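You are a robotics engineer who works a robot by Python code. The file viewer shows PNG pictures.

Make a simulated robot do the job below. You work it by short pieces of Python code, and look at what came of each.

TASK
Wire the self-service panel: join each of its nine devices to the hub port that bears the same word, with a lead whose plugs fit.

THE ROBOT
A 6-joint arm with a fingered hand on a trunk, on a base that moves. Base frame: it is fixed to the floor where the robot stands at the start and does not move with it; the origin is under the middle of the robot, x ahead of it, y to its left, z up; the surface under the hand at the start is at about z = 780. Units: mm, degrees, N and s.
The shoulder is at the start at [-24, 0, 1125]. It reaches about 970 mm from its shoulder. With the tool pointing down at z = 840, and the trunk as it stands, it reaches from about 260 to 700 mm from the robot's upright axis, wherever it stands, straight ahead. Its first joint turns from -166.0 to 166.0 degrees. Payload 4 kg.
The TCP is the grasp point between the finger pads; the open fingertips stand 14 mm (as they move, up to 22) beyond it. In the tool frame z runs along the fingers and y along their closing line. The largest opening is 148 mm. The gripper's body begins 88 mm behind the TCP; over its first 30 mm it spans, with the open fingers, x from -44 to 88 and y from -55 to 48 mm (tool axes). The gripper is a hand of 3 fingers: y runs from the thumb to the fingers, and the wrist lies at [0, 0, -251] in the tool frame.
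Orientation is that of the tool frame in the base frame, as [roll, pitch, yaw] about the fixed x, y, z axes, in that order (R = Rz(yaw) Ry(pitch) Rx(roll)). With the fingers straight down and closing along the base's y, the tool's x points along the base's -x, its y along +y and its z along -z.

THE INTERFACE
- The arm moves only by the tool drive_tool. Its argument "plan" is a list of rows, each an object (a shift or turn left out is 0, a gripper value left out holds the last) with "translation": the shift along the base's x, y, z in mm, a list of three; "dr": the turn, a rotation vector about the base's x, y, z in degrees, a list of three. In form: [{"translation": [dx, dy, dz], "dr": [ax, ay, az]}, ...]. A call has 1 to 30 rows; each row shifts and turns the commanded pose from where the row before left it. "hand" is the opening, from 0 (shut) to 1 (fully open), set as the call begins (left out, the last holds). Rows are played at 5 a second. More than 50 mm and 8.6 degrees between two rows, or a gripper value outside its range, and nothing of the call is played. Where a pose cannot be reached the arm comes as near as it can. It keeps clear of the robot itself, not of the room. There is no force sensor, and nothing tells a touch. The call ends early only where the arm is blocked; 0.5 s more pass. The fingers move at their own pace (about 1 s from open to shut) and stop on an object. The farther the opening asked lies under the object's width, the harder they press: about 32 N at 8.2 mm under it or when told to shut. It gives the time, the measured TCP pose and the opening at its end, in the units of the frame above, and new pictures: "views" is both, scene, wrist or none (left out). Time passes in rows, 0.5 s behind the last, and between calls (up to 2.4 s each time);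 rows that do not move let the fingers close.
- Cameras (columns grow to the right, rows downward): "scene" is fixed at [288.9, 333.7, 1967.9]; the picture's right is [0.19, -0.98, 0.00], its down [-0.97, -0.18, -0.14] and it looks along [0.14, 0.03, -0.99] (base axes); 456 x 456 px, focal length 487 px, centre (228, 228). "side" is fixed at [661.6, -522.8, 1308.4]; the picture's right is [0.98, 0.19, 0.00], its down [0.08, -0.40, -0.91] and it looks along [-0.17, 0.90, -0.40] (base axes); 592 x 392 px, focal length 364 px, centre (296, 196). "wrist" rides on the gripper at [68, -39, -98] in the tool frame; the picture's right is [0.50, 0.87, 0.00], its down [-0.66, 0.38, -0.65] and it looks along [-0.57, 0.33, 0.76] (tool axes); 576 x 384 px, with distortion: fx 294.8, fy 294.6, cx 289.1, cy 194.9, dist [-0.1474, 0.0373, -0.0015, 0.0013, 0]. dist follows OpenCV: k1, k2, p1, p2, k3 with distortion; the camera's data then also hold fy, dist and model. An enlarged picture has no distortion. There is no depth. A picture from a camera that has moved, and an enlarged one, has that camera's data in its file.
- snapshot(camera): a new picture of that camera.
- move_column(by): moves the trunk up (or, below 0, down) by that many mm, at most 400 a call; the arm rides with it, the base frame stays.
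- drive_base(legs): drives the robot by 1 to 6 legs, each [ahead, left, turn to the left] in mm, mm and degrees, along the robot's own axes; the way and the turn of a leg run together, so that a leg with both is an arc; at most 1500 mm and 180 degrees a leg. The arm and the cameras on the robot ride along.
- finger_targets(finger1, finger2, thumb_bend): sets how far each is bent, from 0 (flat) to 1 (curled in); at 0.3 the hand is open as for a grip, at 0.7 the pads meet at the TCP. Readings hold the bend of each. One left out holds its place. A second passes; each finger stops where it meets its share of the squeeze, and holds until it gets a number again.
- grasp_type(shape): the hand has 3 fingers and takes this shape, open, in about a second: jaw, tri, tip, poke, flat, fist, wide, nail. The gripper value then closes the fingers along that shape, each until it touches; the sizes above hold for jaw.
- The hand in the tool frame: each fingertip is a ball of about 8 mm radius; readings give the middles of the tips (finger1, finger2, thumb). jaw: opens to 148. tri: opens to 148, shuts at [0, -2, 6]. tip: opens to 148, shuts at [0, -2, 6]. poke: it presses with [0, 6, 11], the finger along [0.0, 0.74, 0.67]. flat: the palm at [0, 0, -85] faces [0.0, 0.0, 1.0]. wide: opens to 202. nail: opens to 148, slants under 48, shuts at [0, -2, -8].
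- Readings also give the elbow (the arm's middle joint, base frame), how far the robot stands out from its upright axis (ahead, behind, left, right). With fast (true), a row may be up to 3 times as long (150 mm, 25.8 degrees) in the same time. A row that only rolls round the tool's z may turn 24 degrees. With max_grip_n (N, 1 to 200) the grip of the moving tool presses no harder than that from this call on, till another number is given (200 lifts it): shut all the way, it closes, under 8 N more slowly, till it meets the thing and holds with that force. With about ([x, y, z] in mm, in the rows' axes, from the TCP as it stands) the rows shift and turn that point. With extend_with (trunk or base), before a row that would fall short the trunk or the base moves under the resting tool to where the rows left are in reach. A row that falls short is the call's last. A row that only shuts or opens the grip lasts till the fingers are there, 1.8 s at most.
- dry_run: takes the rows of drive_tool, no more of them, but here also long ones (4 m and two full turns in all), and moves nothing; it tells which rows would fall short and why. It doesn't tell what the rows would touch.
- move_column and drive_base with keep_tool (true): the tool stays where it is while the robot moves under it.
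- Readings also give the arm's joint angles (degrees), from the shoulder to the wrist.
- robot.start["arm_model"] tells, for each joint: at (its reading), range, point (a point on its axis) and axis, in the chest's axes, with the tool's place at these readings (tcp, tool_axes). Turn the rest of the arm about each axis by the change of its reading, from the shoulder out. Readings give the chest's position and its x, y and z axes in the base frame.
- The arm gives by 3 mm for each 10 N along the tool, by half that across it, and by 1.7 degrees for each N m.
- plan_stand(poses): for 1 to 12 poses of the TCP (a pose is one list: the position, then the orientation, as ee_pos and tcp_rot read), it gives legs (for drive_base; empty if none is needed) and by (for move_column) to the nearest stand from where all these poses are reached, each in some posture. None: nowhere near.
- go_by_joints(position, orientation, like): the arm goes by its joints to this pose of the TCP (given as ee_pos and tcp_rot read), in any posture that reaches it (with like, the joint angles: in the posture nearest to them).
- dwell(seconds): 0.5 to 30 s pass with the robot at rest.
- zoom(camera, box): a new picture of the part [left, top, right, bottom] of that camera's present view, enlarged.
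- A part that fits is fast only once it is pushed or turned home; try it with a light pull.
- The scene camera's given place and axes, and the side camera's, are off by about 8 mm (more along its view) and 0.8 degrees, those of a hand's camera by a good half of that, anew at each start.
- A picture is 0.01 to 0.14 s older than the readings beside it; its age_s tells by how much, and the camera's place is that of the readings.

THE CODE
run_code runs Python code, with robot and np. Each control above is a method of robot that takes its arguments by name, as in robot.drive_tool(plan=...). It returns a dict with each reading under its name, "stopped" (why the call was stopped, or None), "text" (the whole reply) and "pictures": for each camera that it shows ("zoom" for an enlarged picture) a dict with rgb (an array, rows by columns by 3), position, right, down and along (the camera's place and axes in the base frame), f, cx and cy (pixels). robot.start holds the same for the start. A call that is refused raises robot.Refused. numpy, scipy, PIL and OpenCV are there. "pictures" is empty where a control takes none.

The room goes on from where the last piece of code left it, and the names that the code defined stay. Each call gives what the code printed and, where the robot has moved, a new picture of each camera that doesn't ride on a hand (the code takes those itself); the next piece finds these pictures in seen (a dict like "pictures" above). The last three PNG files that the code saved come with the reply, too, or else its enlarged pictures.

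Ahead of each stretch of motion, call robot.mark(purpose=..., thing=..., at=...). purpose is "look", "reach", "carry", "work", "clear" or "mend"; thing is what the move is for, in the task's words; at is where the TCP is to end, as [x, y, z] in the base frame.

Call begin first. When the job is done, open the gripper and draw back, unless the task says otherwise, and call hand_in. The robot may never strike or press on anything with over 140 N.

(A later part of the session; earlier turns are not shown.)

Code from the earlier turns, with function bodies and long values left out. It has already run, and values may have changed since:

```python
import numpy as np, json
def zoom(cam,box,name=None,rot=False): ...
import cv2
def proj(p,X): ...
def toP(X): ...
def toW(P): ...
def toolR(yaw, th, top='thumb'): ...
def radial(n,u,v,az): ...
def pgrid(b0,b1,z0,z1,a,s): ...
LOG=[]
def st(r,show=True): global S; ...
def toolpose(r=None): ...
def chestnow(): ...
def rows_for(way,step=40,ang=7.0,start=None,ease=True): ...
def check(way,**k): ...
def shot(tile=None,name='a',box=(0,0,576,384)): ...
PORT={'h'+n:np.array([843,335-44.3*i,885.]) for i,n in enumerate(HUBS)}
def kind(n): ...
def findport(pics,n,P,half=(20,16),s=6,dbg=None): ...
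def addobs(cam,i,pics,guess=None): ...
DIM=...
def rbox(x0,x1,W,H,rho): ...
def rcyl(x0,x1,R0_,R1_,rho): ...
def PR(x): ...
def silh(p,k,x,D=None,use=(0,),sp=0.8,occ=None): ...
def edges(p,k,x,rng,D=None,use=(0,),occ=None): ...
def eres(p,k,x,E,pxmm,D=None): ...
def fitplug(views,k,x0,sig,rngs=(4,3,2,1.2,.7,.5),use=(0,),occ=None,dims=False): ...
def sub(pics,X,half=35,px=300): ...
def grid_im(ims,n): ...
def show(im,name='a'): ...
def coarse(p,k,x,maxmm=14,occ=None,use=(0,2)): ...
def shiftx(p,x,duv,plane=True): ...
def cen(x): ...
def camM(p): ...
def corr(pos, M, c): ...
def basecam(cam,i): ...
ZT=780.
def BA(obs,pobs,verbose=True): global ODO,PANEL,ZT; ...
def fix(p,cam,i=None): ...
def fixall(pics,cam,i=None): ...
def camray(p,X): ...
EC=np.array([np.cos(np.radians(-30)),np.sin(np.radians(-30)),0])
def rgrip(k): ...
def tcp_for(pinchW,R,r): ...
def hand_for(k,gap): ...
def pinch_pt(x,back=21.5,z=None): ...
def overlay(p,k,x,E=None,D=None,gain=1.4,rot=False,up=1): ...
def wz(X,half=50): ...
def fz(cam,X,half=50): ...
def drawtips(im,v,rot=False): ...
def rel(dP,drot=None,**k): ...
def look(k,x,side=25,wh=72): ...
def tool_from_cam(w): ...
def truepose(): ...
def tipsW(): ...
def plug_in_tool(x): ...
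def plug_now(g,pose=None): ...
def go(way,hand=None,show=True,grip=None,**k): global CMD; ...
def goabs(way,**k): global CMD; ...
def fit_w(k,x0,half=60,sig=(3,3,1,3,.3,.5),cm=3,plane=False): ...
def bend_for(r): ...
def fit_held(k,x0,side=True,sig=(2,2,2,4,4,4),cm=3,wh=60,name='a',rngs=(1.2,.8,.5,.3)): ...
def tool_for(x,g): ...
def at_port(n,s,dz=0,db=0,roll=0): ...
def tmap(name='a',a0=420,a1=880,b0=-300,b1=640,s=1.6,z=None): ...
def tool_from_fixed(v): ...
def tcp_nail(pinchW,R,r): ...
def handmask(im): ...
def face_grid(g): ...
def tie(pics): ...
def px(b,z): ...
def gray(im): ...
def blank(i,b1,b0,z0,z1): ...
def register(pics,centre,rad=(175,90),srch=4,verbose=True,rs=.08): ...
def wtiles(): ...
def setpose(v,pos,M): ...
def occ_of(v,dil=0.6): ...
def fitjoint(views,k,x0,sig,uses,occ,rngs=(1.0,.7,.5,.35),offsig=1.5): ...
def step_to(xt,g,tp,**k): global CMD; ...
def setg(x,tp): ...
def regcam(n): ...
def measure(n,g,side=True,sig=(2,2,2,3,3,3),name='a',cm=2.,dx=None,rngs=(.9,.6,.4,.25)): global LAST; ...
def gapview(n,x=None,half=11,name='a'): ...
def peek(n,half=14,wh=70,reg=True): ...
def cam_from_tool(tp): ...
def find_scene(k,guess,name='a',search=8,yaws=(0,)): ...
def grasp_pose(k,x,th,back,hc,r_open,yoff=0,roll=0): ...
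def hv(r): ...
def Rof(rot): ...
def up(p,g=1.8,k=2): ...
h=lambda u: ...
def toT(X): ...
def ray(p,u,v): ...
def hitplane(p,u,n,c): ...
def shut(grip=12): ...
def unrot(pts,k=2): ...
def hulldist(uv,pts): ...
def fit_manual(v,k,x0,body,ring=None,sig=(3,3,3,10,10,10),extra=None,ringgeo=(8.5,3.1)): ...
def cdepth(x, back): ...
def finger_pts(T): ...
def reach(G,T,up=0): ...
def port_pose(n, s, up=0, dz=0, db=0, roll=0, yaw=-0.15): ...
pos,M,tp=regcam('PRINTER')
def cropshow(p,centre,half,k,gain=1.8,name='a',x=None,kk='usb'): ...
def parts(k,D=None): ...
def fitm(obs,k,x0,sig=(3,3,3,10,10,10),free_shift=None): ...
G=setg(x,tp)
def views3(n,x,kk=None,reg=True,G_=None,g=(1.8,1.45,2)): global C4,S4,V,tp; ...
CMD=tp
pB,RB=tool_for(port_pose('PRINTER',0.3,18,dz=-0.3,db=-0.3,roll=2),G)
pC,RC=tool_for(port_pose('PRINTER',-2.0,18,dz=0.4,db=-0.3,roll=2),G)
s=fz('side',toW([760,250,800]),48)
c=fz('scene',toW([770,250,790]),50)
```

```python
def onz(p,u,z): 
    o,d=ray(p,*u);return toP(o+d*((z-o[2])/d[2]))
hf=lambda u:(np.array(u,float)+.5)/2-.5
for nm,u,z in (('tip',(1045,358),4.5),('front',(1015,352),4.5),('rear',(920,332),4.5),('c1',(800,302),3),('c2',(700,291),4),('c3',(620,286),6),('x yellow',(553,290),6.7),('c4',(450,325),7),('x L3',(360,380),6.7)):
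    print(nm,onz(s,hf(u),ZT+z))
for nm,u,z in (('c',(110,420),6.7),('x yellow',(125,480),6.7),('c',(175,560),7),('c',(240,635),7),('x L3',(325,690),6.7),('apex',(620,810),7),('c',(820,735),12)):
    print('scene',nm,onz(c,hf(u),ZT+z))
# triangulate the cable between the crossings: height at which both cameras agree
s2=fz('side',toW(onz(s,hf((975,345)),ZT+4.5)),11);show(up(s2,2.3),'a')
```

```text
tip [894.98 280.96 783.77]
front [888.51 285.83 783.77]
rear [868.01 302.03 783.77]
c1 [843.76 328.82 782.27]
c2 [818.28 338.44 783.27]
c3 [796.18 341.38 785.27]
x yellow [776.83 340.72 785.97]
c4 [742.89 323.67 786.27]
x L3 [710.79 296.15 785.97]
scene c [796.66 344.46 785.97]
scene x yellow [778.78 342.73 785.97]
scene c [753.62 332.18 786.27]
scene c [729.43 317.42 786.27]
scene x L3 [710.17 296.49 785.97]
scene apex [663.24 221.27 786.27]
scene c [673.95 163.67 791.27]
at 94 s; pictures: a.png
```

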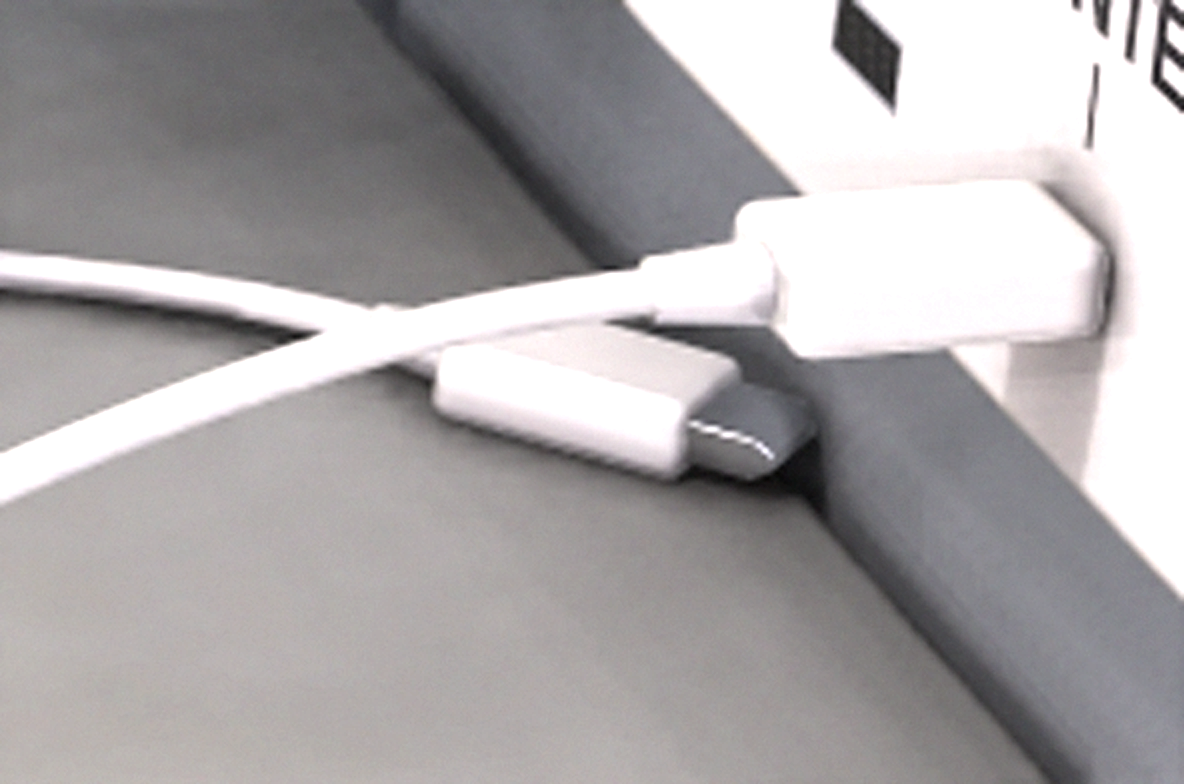

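```python
def pinch_pose(a,b,yaw,th,hc,r_open,rc):
    R=toolR(yaw,th,'f2');p=tcp_nail(toW([a,b,ZT]),R,rc);p[2]=ZT+hc-(R@(EC*r_open/2+np.array([0,0,-8.])))[2];return p,R
pg,Rg=pinch_pose(746,327.8,30,20,8.6,16,11.5)
way=[(toW([785,298,985]),CMD[1]),(toW([752,322,880]),toolR(24,26,'f2')),(pg+[0,0,14],Rg)]
np.set_printoptions(precision=1);print(check(way,step=35,ang=7)[::2]);np.set_printoptions(precision=2)
robot.mark(purpose='mend',thing='white lead: draw the fallen plug out from under the hub',at=[float(a) for a in pg])
go(way,hand=hv(16),step=35,ang=7)
print(S['fingertips'])
P0=toW([746,327.8,786.3])
w=wz(P0,90);s=fz('side',P0,25);c=fz('scene',P0,25)
def mk(p,g,rot=False):
    im=np.clip(p['rgb']*float(g),0,255).astype(np.uint8).copy();cv2.circle(im,tuple(int(a) for a in proj(p,P0)),3,(255,0,0),-1)
    im=drawtips(im,p);return np.ascontiguousarray(im[::-1,::-1]) if rot else im
show(grid_im([mk(w,1.8,True),mk(s,1.6)],2),'a')
```

```text
[[ -23.8   14.1   76.   -49.    53.5  -39.8    0.   800.6  294.9  991.7  640.1  374.3 1167.6]
 [ -22.2   10.2   83.   -38.5   48.4  -43.8    0.   769.7  305.   964.3  621.7  353.4 1161.1]
 [ -17.1   10.1   85.8  -17.6   43.1  -58.2    0.   756.4  314.7  924.8  630.9  315.7 1142.1]
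 [ -11.6   13.5   86.8    4.7   41.4  -76.5    0.   751.9  322.4  876.6  652.8  277.7 1102.8]
 [ -11.9   19.9   85.9    5.4   40.8  -81.5    0.   752.5  330.2  811.7  674.   286.8 1046.2]]
t 96.1 P [752.62 334.   797.34] q [-12.2, 21.5, 0.0, 85.3, 4.8, 40.9, -81.9] bend [0.71, 0.71, 0.59] err [-0.43, 2.13, 0.25] [-0.27, -0.02, 0.12]
[[14.8, 8.0, -8.3], [-14.3, 7.2, -8.3], [-0.3, -16.1, -8.0]]
at 96 s; pictures: scene, side, a.png
```

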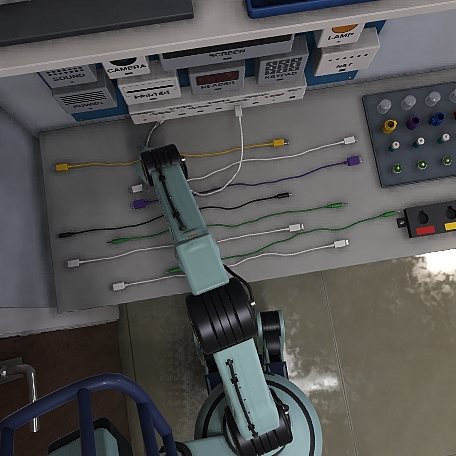

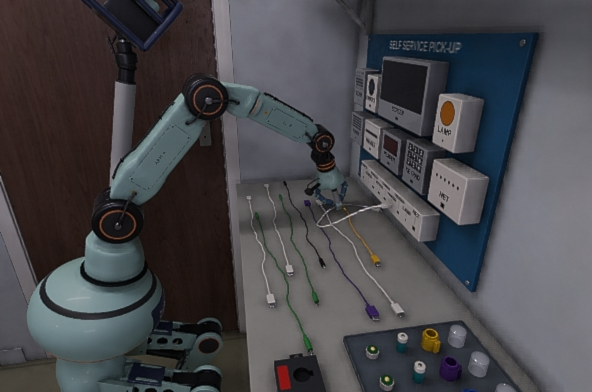

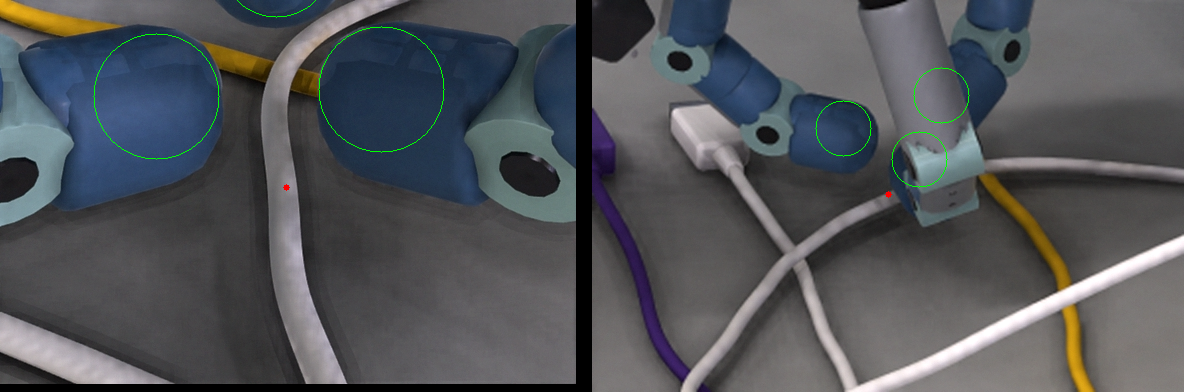

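```python
go([(pg+toW([0.4,-0.7,0]),Rg)],step=7)
shut(10)
rel([-14,-8,12],step=8);print(S['fingertips'])
w=wz(truepose()[0],90);s=fz('side',toW([790,320,790]),40)
show(grid_im([np.ascontiguousarray(up(w,1.8,1)[::-1,::-1]),up(s,1.6,1)],2),'a')
```

```text
t 97.2 P [754.07 331.89 783.3 ] q [-12.0, 22.5, 0.0, 86.0, 5.1, 39.2, -82.4] bend [0.71, 0.71, 0.59] err [0.62, 0.72, 0.21] [-0.19, -0.01, 0.08]
t 98.5 tips [[7.2, 4.8, -5.5], [-4.4, 2.8, -6.3], [0.4, -5.6, -6.2]] [0.73, 0.75, 0.65] None
t 99.7 P [738.6  324.08 795.08] q [-11.6, 19.4, 0.0, 89.1, 5.5, 39.2, -83.0] bend [0.73, 0.75, 0.65] err [-0.85, 0.91, -0.0] [-0.36, 0.02, 0.18]
[[7.2, 4.8, -5.5], [-3.6, 3.3, -7.4], [0.4, -5.6, -6.2]]
at 100 s; pictures: scene, side, a.png
```

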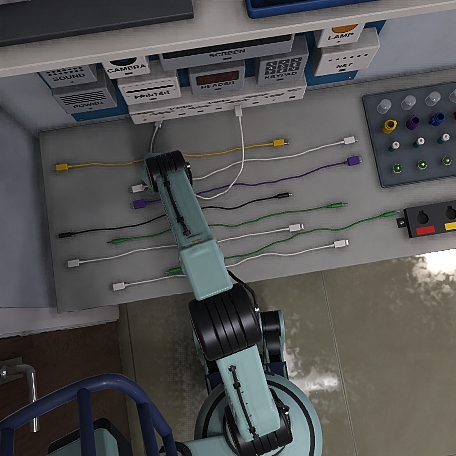

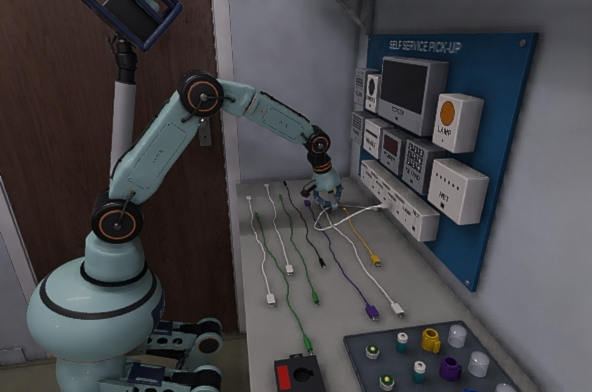

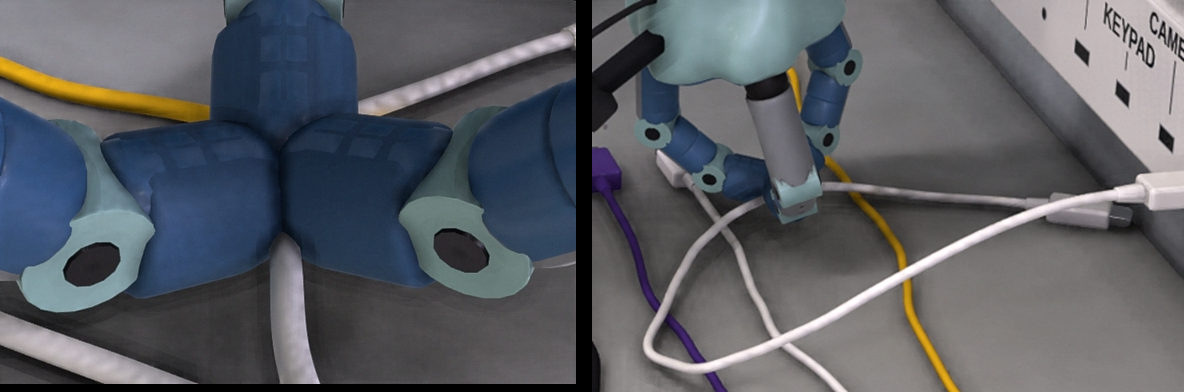

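```python
tp=truepose()
s=fz('side',tp[0],16);show(drawtips(up(s,1.8,1).copy(),s),'a')
w=fix(zoom('wrist',[108,0,468,240]),'wrist');show(np.ascontiguousarray(up(w,1.8)[::-1,::-1]),'b')
c=fz('scene',toW([810,320,785]),36);show(up(c,1.5),'c')
print(toP(tp[0]),[toP(t) for t in tipsW()])
```

```text
[738.6  324.08 795.08] [array([729.96, 328.06, 798.92]), array([739.75, 326.03, 803.65]), array([736.55, 317.54, 799.87])]
at 100 s; pictures: a.png, b.png, c.png
```

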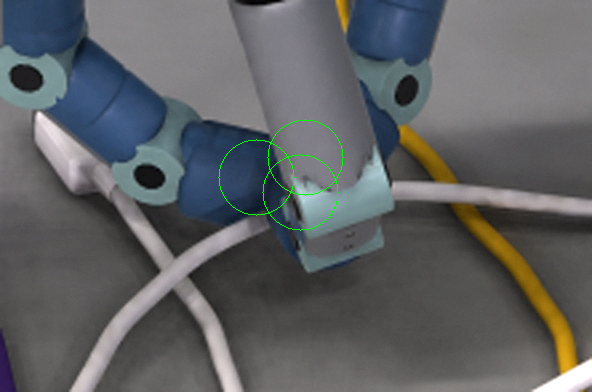

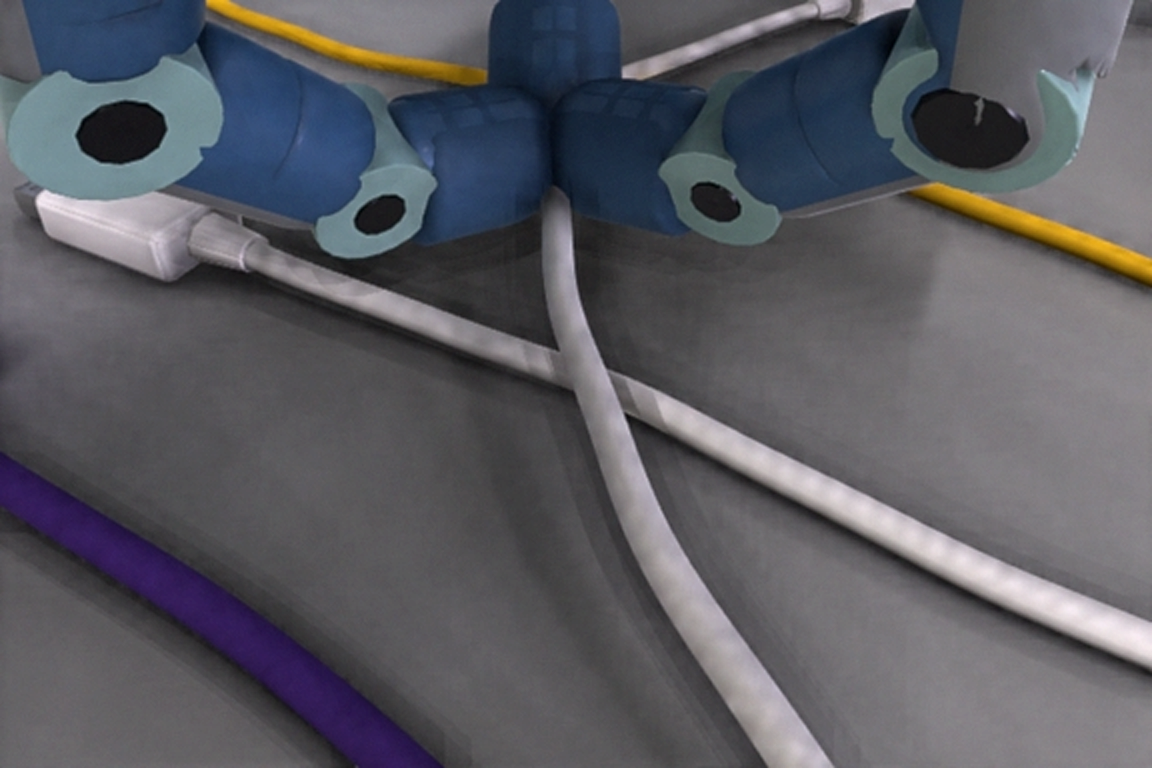

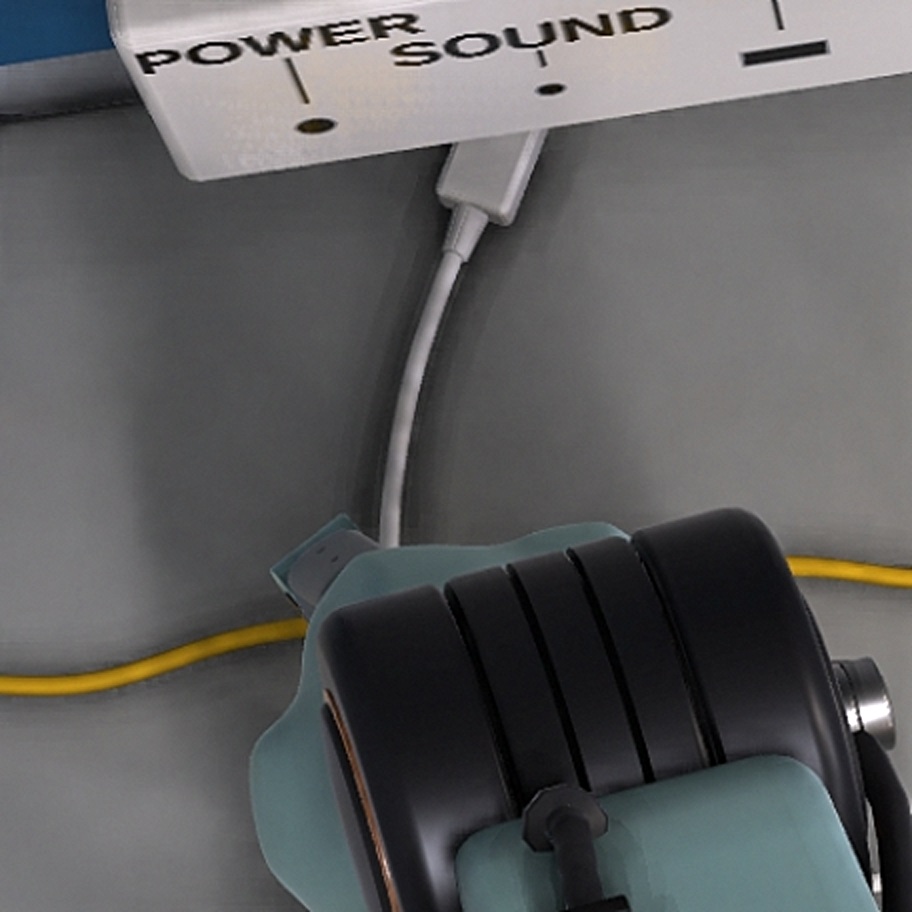

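```python
go([(toW([700,304,804]),toolR(28,20,'f2')),(toW([648,284,808]),toolR(28,20,'f2'))],step=18)
c=fz('scene',toW([760,300,785]),45);show(up(c,1.5),'b')
s=fz('side',toW([740,300,790]),40);show(up(s,1.6),'a')
```

```text
t 101.4 P [647.83 284.81 808.31] q [-9.0, 5.3, 0.0, 109.9, 8.2, 32.6, -85.7] bend [0.73, 0.75, 0.65] err [-0.17, 0.81, 0.31] [-0.05, 0.06, -0.12]
at 101 s; pictures: scene, side, b.png, a.png
```

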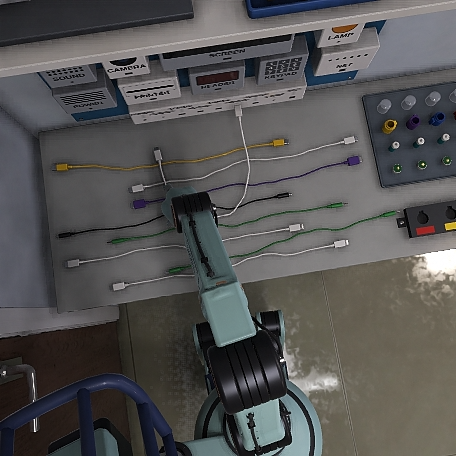

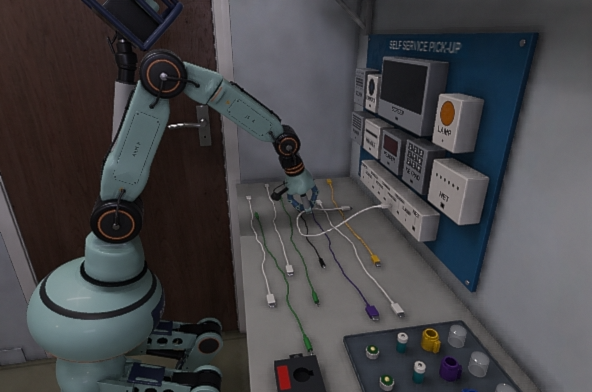

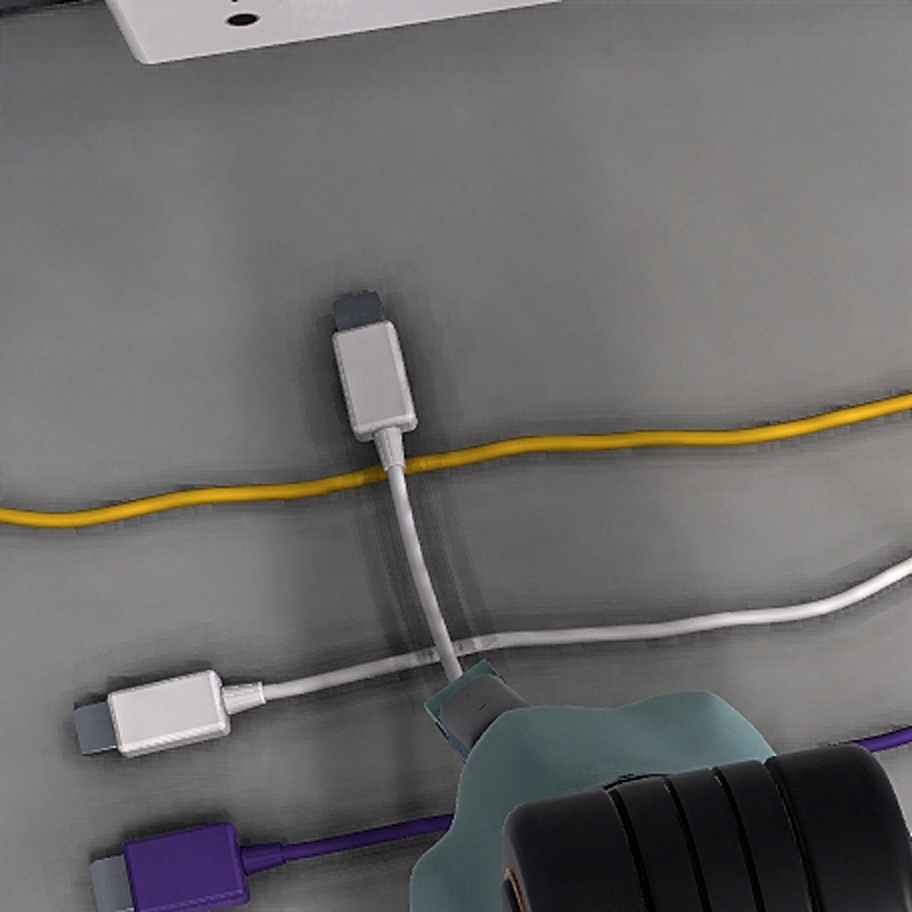

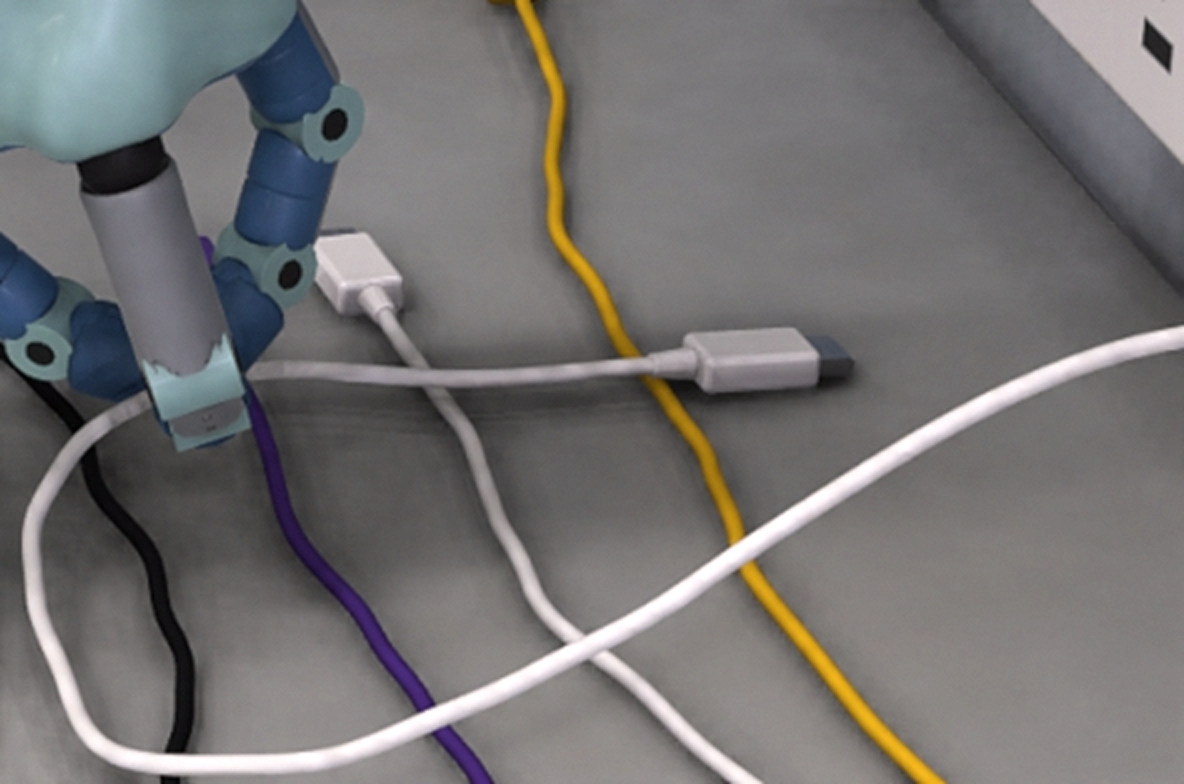

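```python
go([(toW([620,280,815]),toolR(24,20,'f2'))],step=12)
c=fz('scene',toW([750,310,785]),32);show(up(c,1.5),'b')
s=fz('side',toW([750,310,790]),25);show(up(s,1.6),'a')
```

```text
t 102.6 P [619.09 281.42 814.62] q [-9.9, 0.8, 0.0, 115.4, 5.3, 30.9, -79.1] bend [0.73, 0.75, 0.65] err [-0.91, 1.42, -0.38] [0.07, -0.01, 0.13]
at 103 s; pictures: scene, side, b.png, a.png
```

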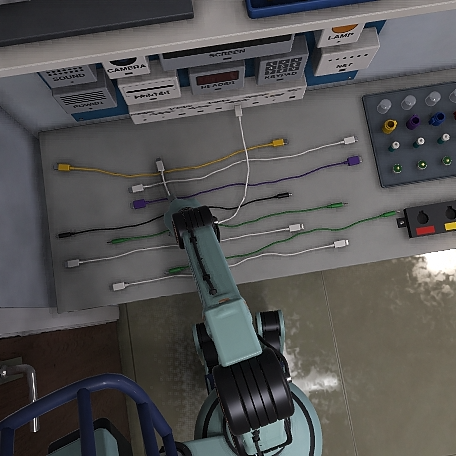

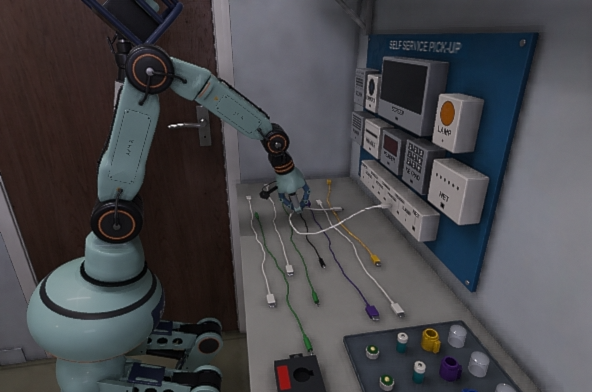

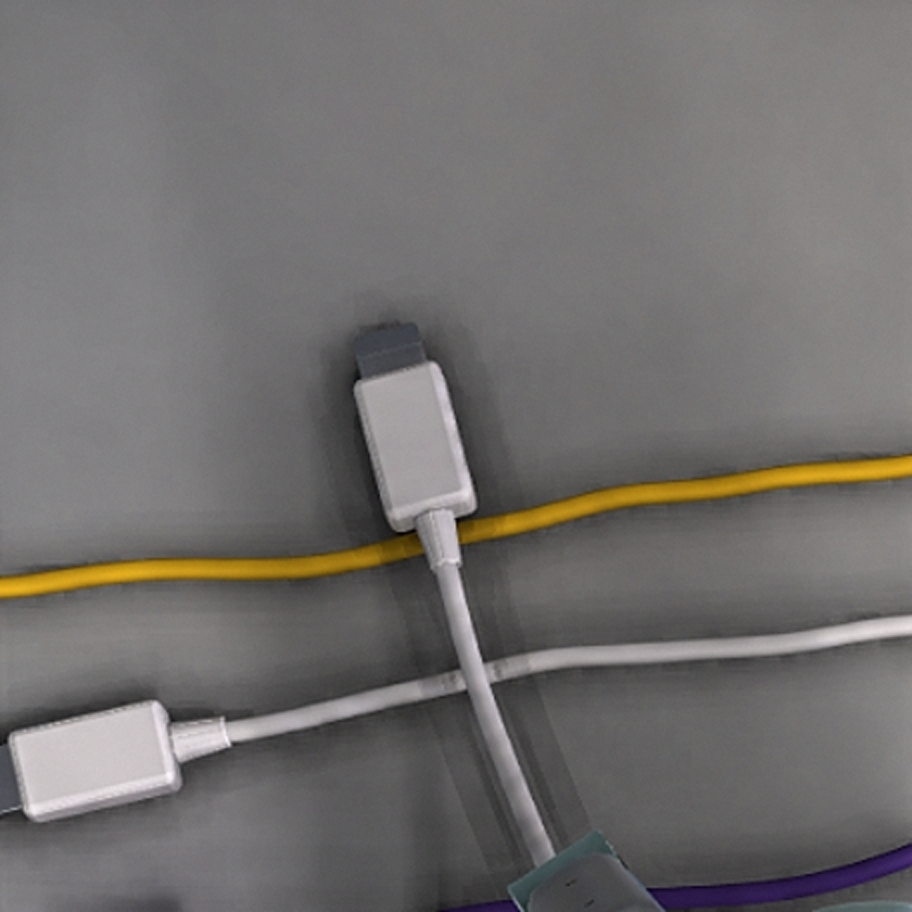

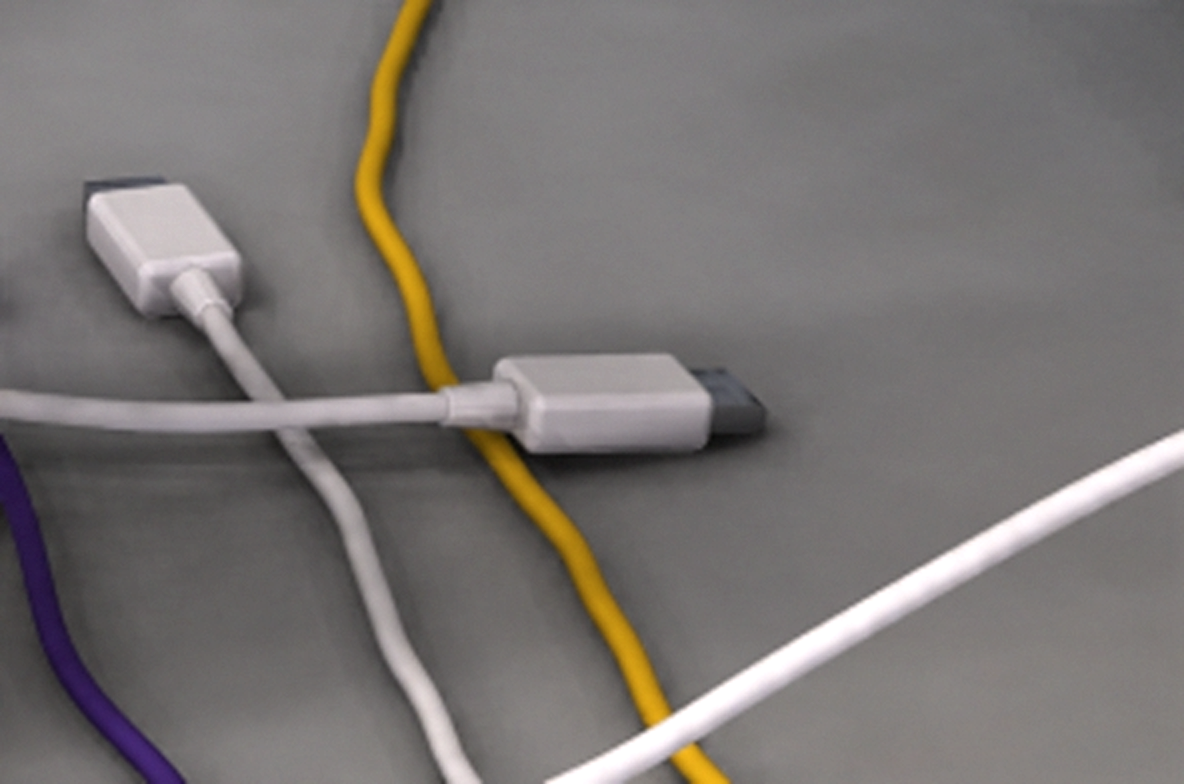

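```python
go([(toW([668,288,826]),toolR(24,20,'f2'))],step=12)
c=fz('scene',toW([770,310,785]),32);show(up(c,1.5),'b')
s=fz('side',toW([770,310,790]),25);show(up(s,1.6),'a')
```

```text
t 104.4 P [667.41 290.19 825.32] q [-9.9, 6.4, 0.0, 104.9, 4.7, 35.8, -78.4] bend [0.73, 0.75, 0.65] err [-0.59, 2.19, -0.68] [0.06, -0.08, 0.2]
at 104 s; pictures: scene, side, b.png, a.png
```

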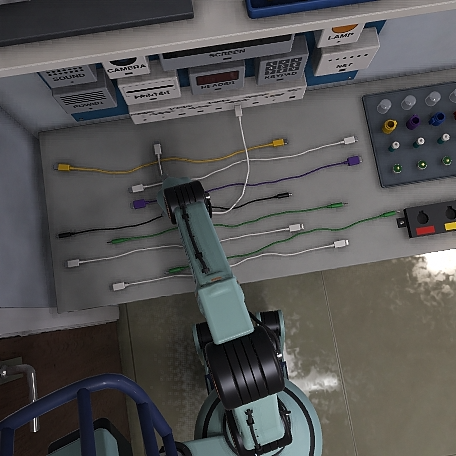

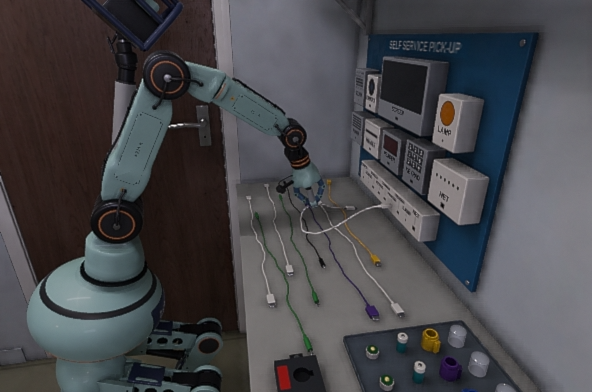

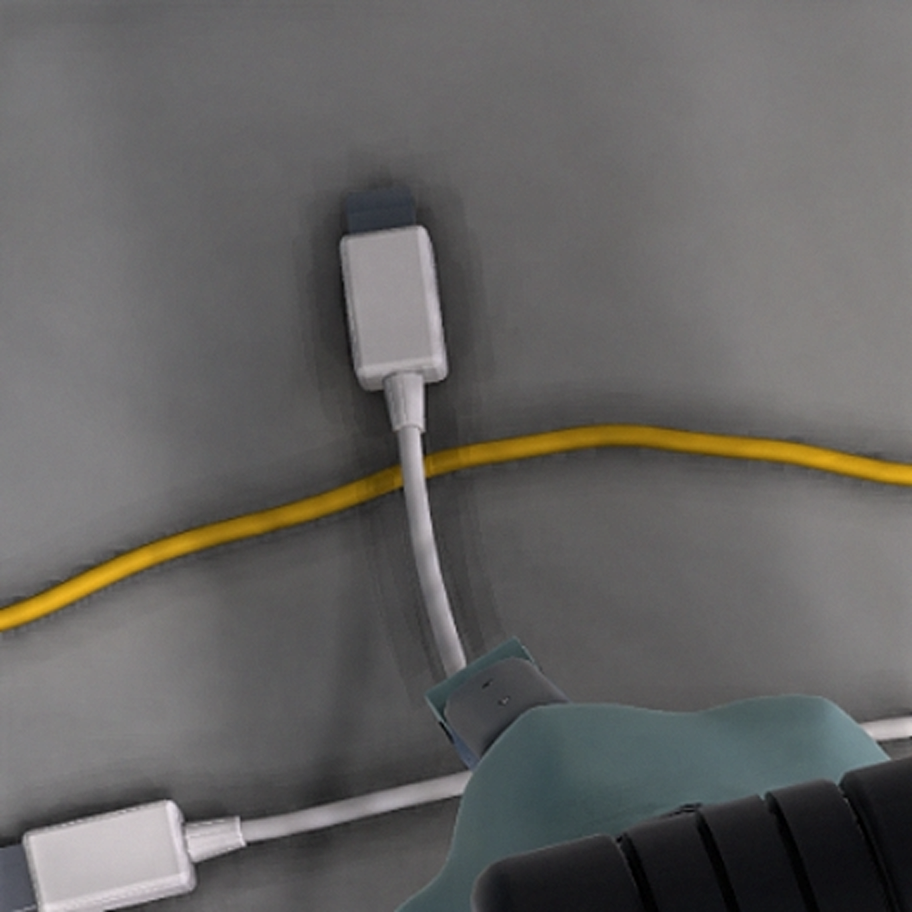

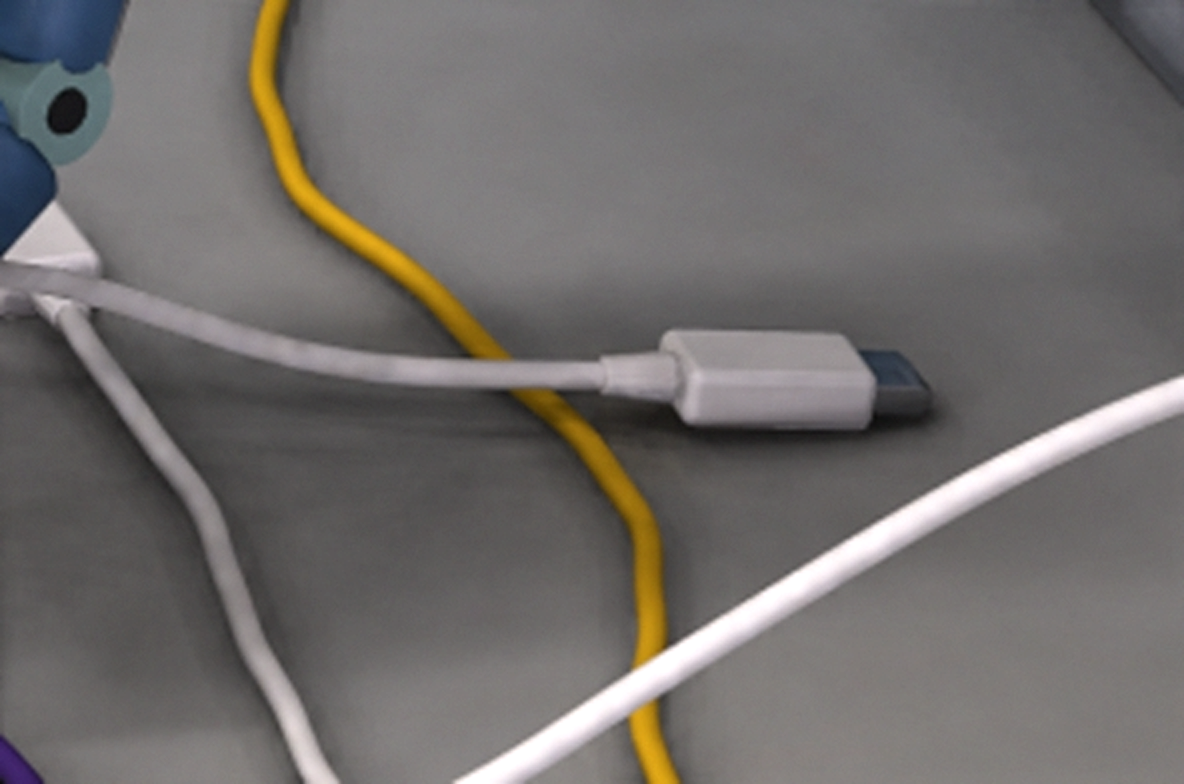

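```python
go([(toW([676,289,852]),toolR(22,30,'f2')),(toW([700,291,858]),toolR(22,32,'f2'))],step=12,ang=5)
c=fz('scene',toW([790,310,785]),32);show(up(c,1.5),'b')
s=fz('side',toW([780,310,795]),25);show(up(s,1.6),'a')
```

```text
t 106.1 P [698.34 293.1  858.92] q [-8.7, 3.6, 0.0, 107.4, 13.3, 24.5, -84.8] bend [0.73, 0.75, 0.65] err [-1.66, 2.1, 0.92] [-0.03, -0.21, 0.1]
at 106 s; pictures: scene, side, b.png, a.png
```

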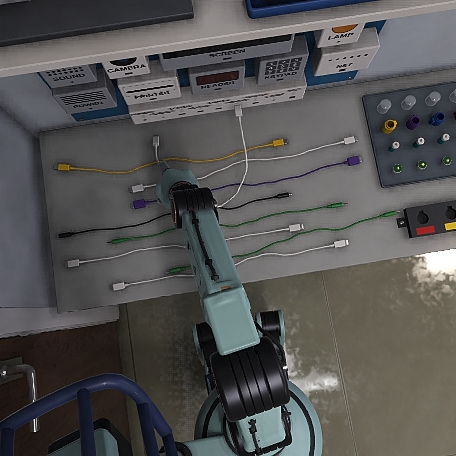

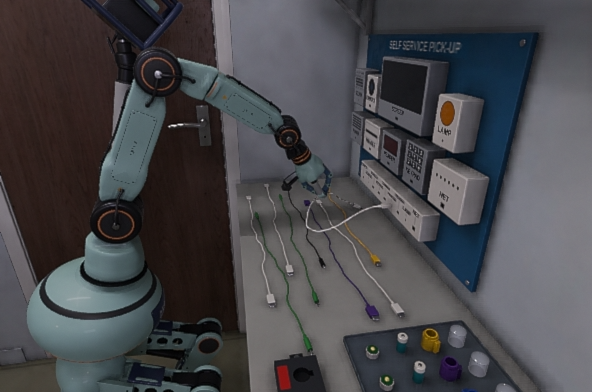

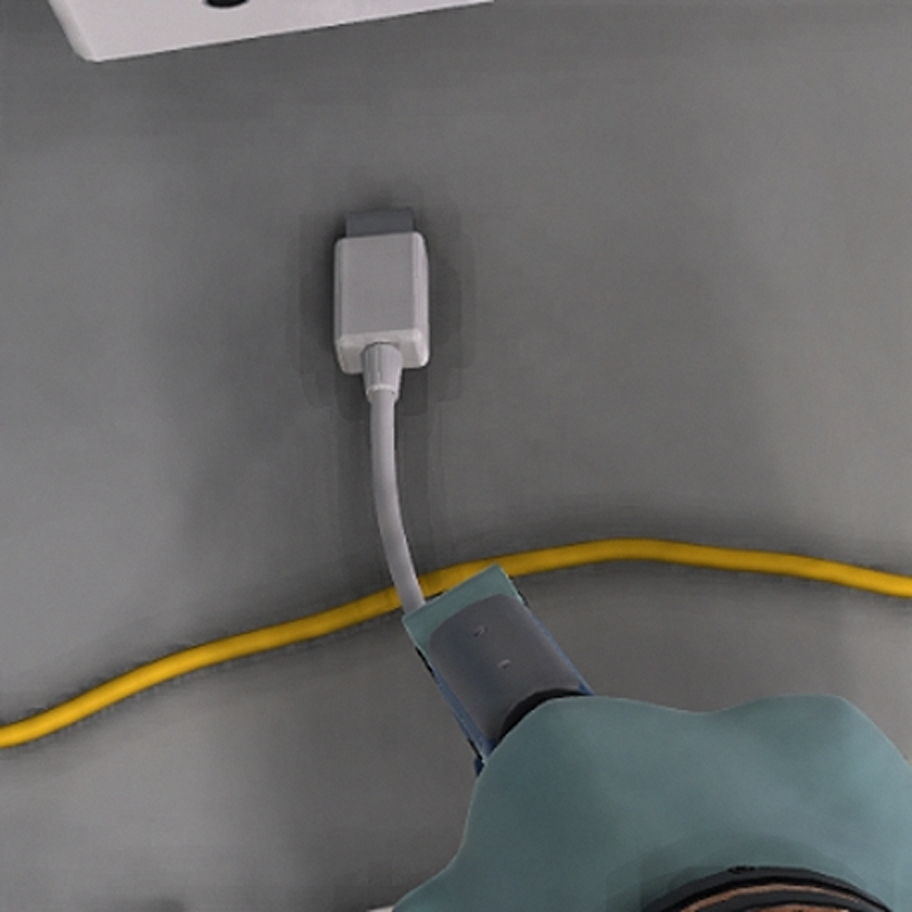

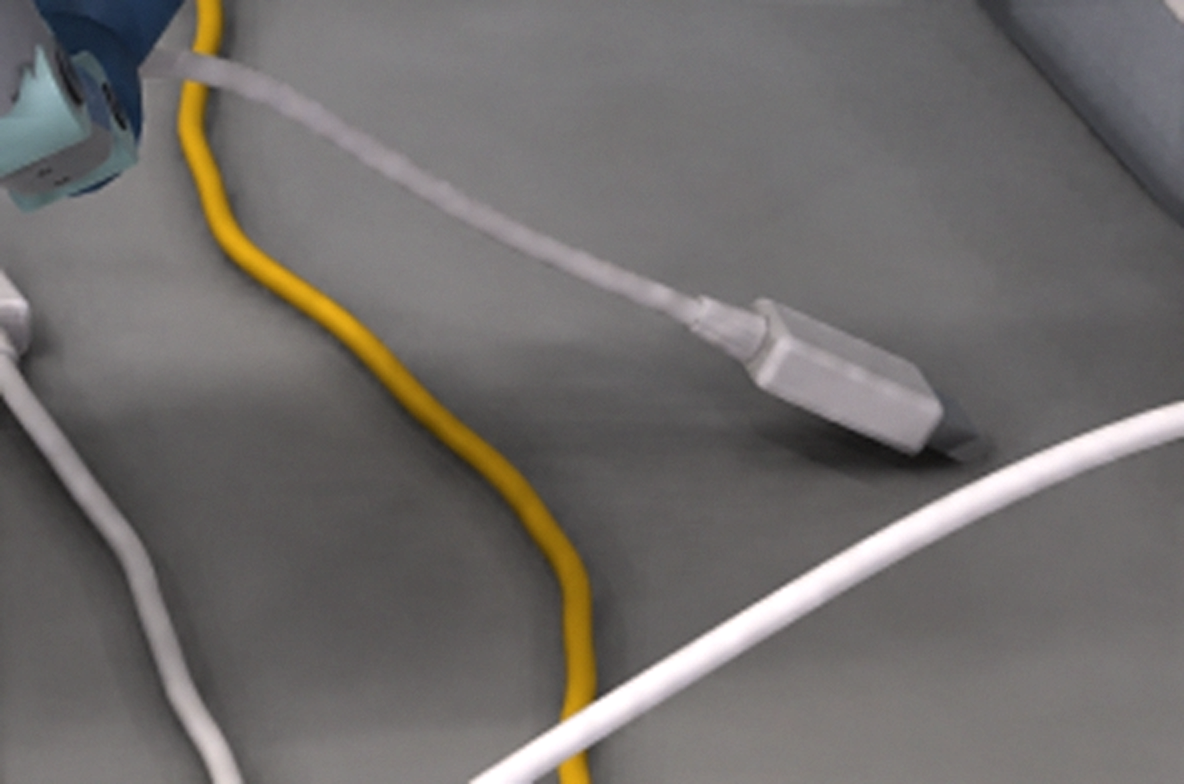

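```python
go([(toW([690,290,830]),toolR(20,26,'f2')),(toW([684,289,802]),toolR(18,22,'f2'))],step=14,ang=5)
rel([2,0,22],hand=hv(15),step=8)
c=fz('scene',toW([790,310,785]),32);show(up(c,1.5),'b')
```

```text
t 107.7 P [683.2  289.5  801.68] q [-10.7, 9.3, 0.0, 105.6, 0.8, 29.9, -68.7] bend [0.73, 0.75, 0.65] err [-0.8, 0.5, -0.32] [-0.2, 0.13, 0.04]
t 108.7 P [685.15 290.65 823.44] q [-10.8, 8.0, 0.0, 103.4, 0.6, 33.5, -68.4] bend [0.71, 0.72, 0.59] err [-0.85, 1.65, -0.56] [-0.15, 0.22, -0.0]
at 109 s; pictures: scene, side, b.png
```

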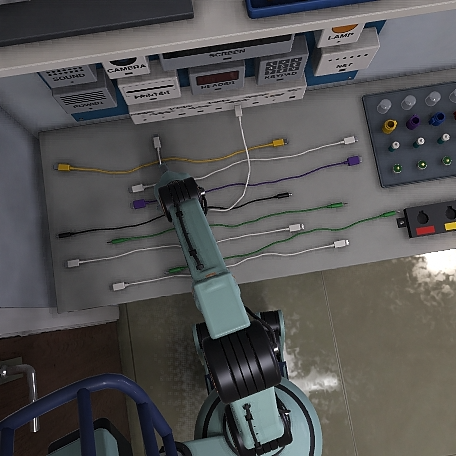

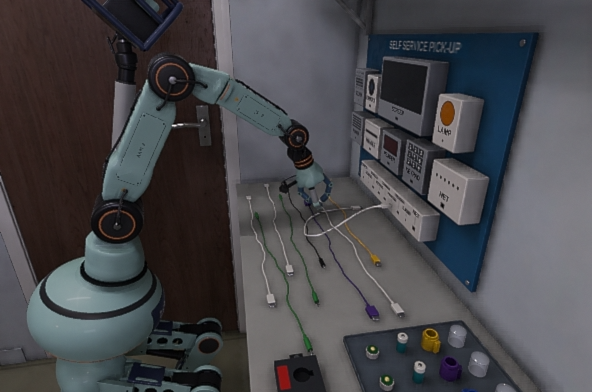

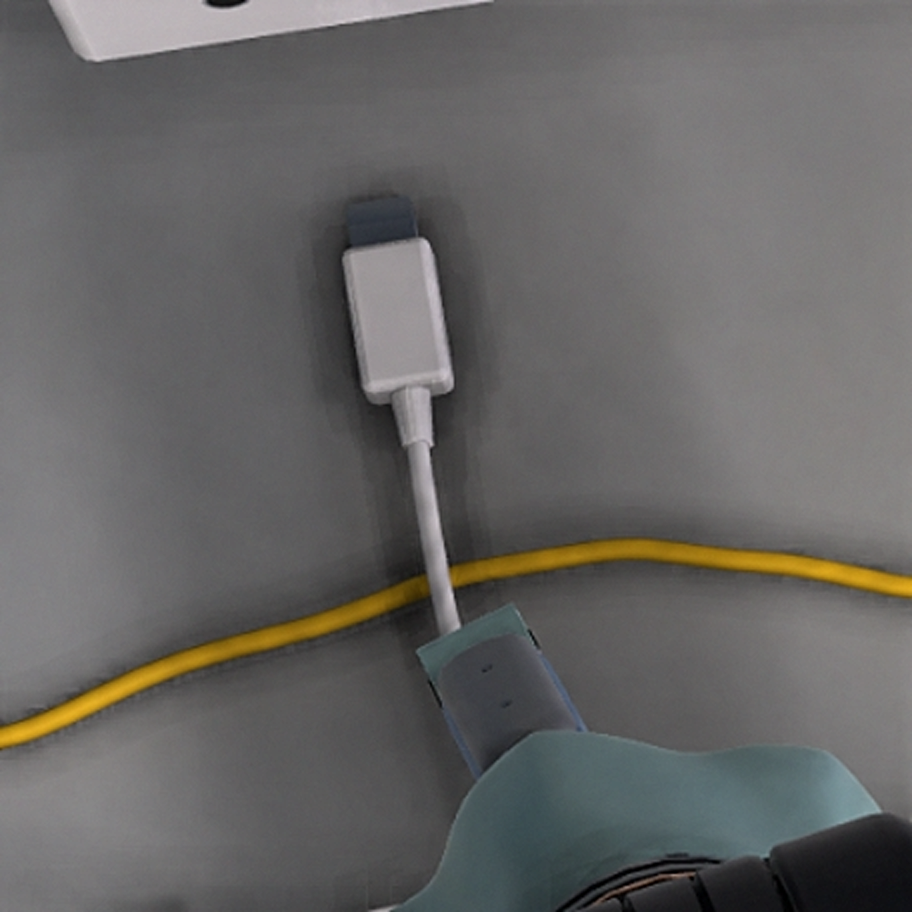

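```python
XP,im=find_scene('usb',(837,316,-1),name=None)
def sleeve_pose(k,x,th,gap,hc,r_open,yoff=0):
    """tip middles `gap` behind the body's rear face and hc over the table"""
    t,Rp=PR(x);P=toP(t-(DIM[k]['L']+gap)*Rp[:,0]);return pinch_pose(P[0],P[1],x[3]+yoff,th,hc,r_open,r_open)
pg,Rg=sleeve_pose('usb',XP,36,13,9.7,14.5)
print(toP(pg))
robot.mark(purpose='reach',thing='white lead, second plug (PRINTER)',at=[float(a) for a in pg])
d=PR(XP)[1][:,0]
go([(toW([745,308,822]),toolR(6,31,'f2')),(pg-10*d+[0,0,11],Rg)],hand=hv(14.5),step=25,ang=6)
x,v,E=fit_w('usb',XP,cm=3);tp=truepose();xc=plug_now(setg(x,tp),CMD);print(xc,len(E))
v,s=look('usb',x)
```

```text
scene [831.96 316.29 783.77   0.26  -0.    -0.  ] 0.39
[802.23 316.16 786.75]
t 110.5 P [789.76 320.44 797.56] q [-15.8, 20.1, 0.0, 94.0, -34.5, 20.8, -17.2] bend [0.72, 0.71, 0.6] err [-2.47, 4.32, -0.2] [0.21, 0.21, 0.26]
[834.29 314.01 784.54  -0.34   0.21  -0.18] 23
at 110 s; pictures: scene, side, a.png
```

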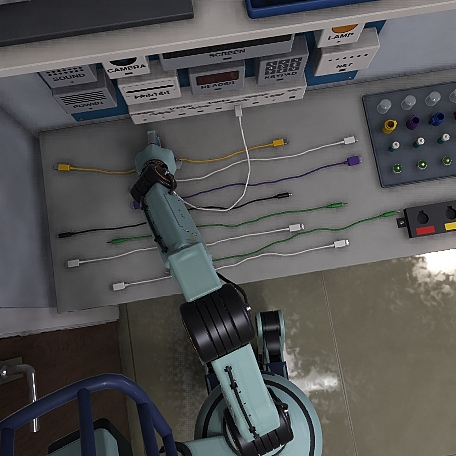

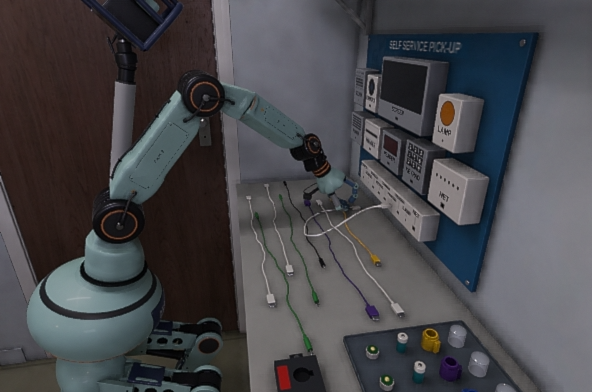

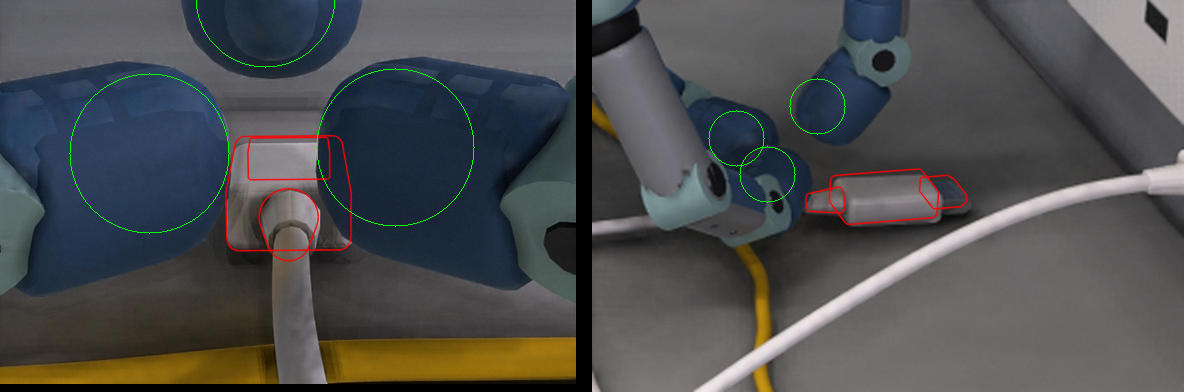

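```python
pics=fixall([zoom('wrist',b) for b in([10,192,298,384],[278,192,566,384],[144,192,432,384])],'wrist')
# start from the commanded pose, since the camera data are noisy this time
pos0,M0=cam_from_tool(CMD);pics=[setpose(p,pos0,M0) for p in pics]
pos,M,nn=register(pics,PORT['hSOUND'],rad=(190,150));tpr=tool_from_fixed(setpose(pics[0],pos,M))
print('registered tcp',toP(tpr[0]),'cmd',toP(CMD[0]),'reading',toP(S['ee_pos']))
v=setpose(wz(cen(XP),54),pos,M);show(overlay(v,'usb',XP,rot=True,gain=2),'a')
shot(name='b');
```

```text
register 14 shift [-0.43, 1.88, 0.08] rot [-0.02, 0.07, 0.08] res 0.043 out 0
registered tcp [791.81 318.15 797.87] cmd [792.23 316.11 797.75] reading [790.73 318.2  798.6 ]
at 110 s; pictures: a.png, b.png
```

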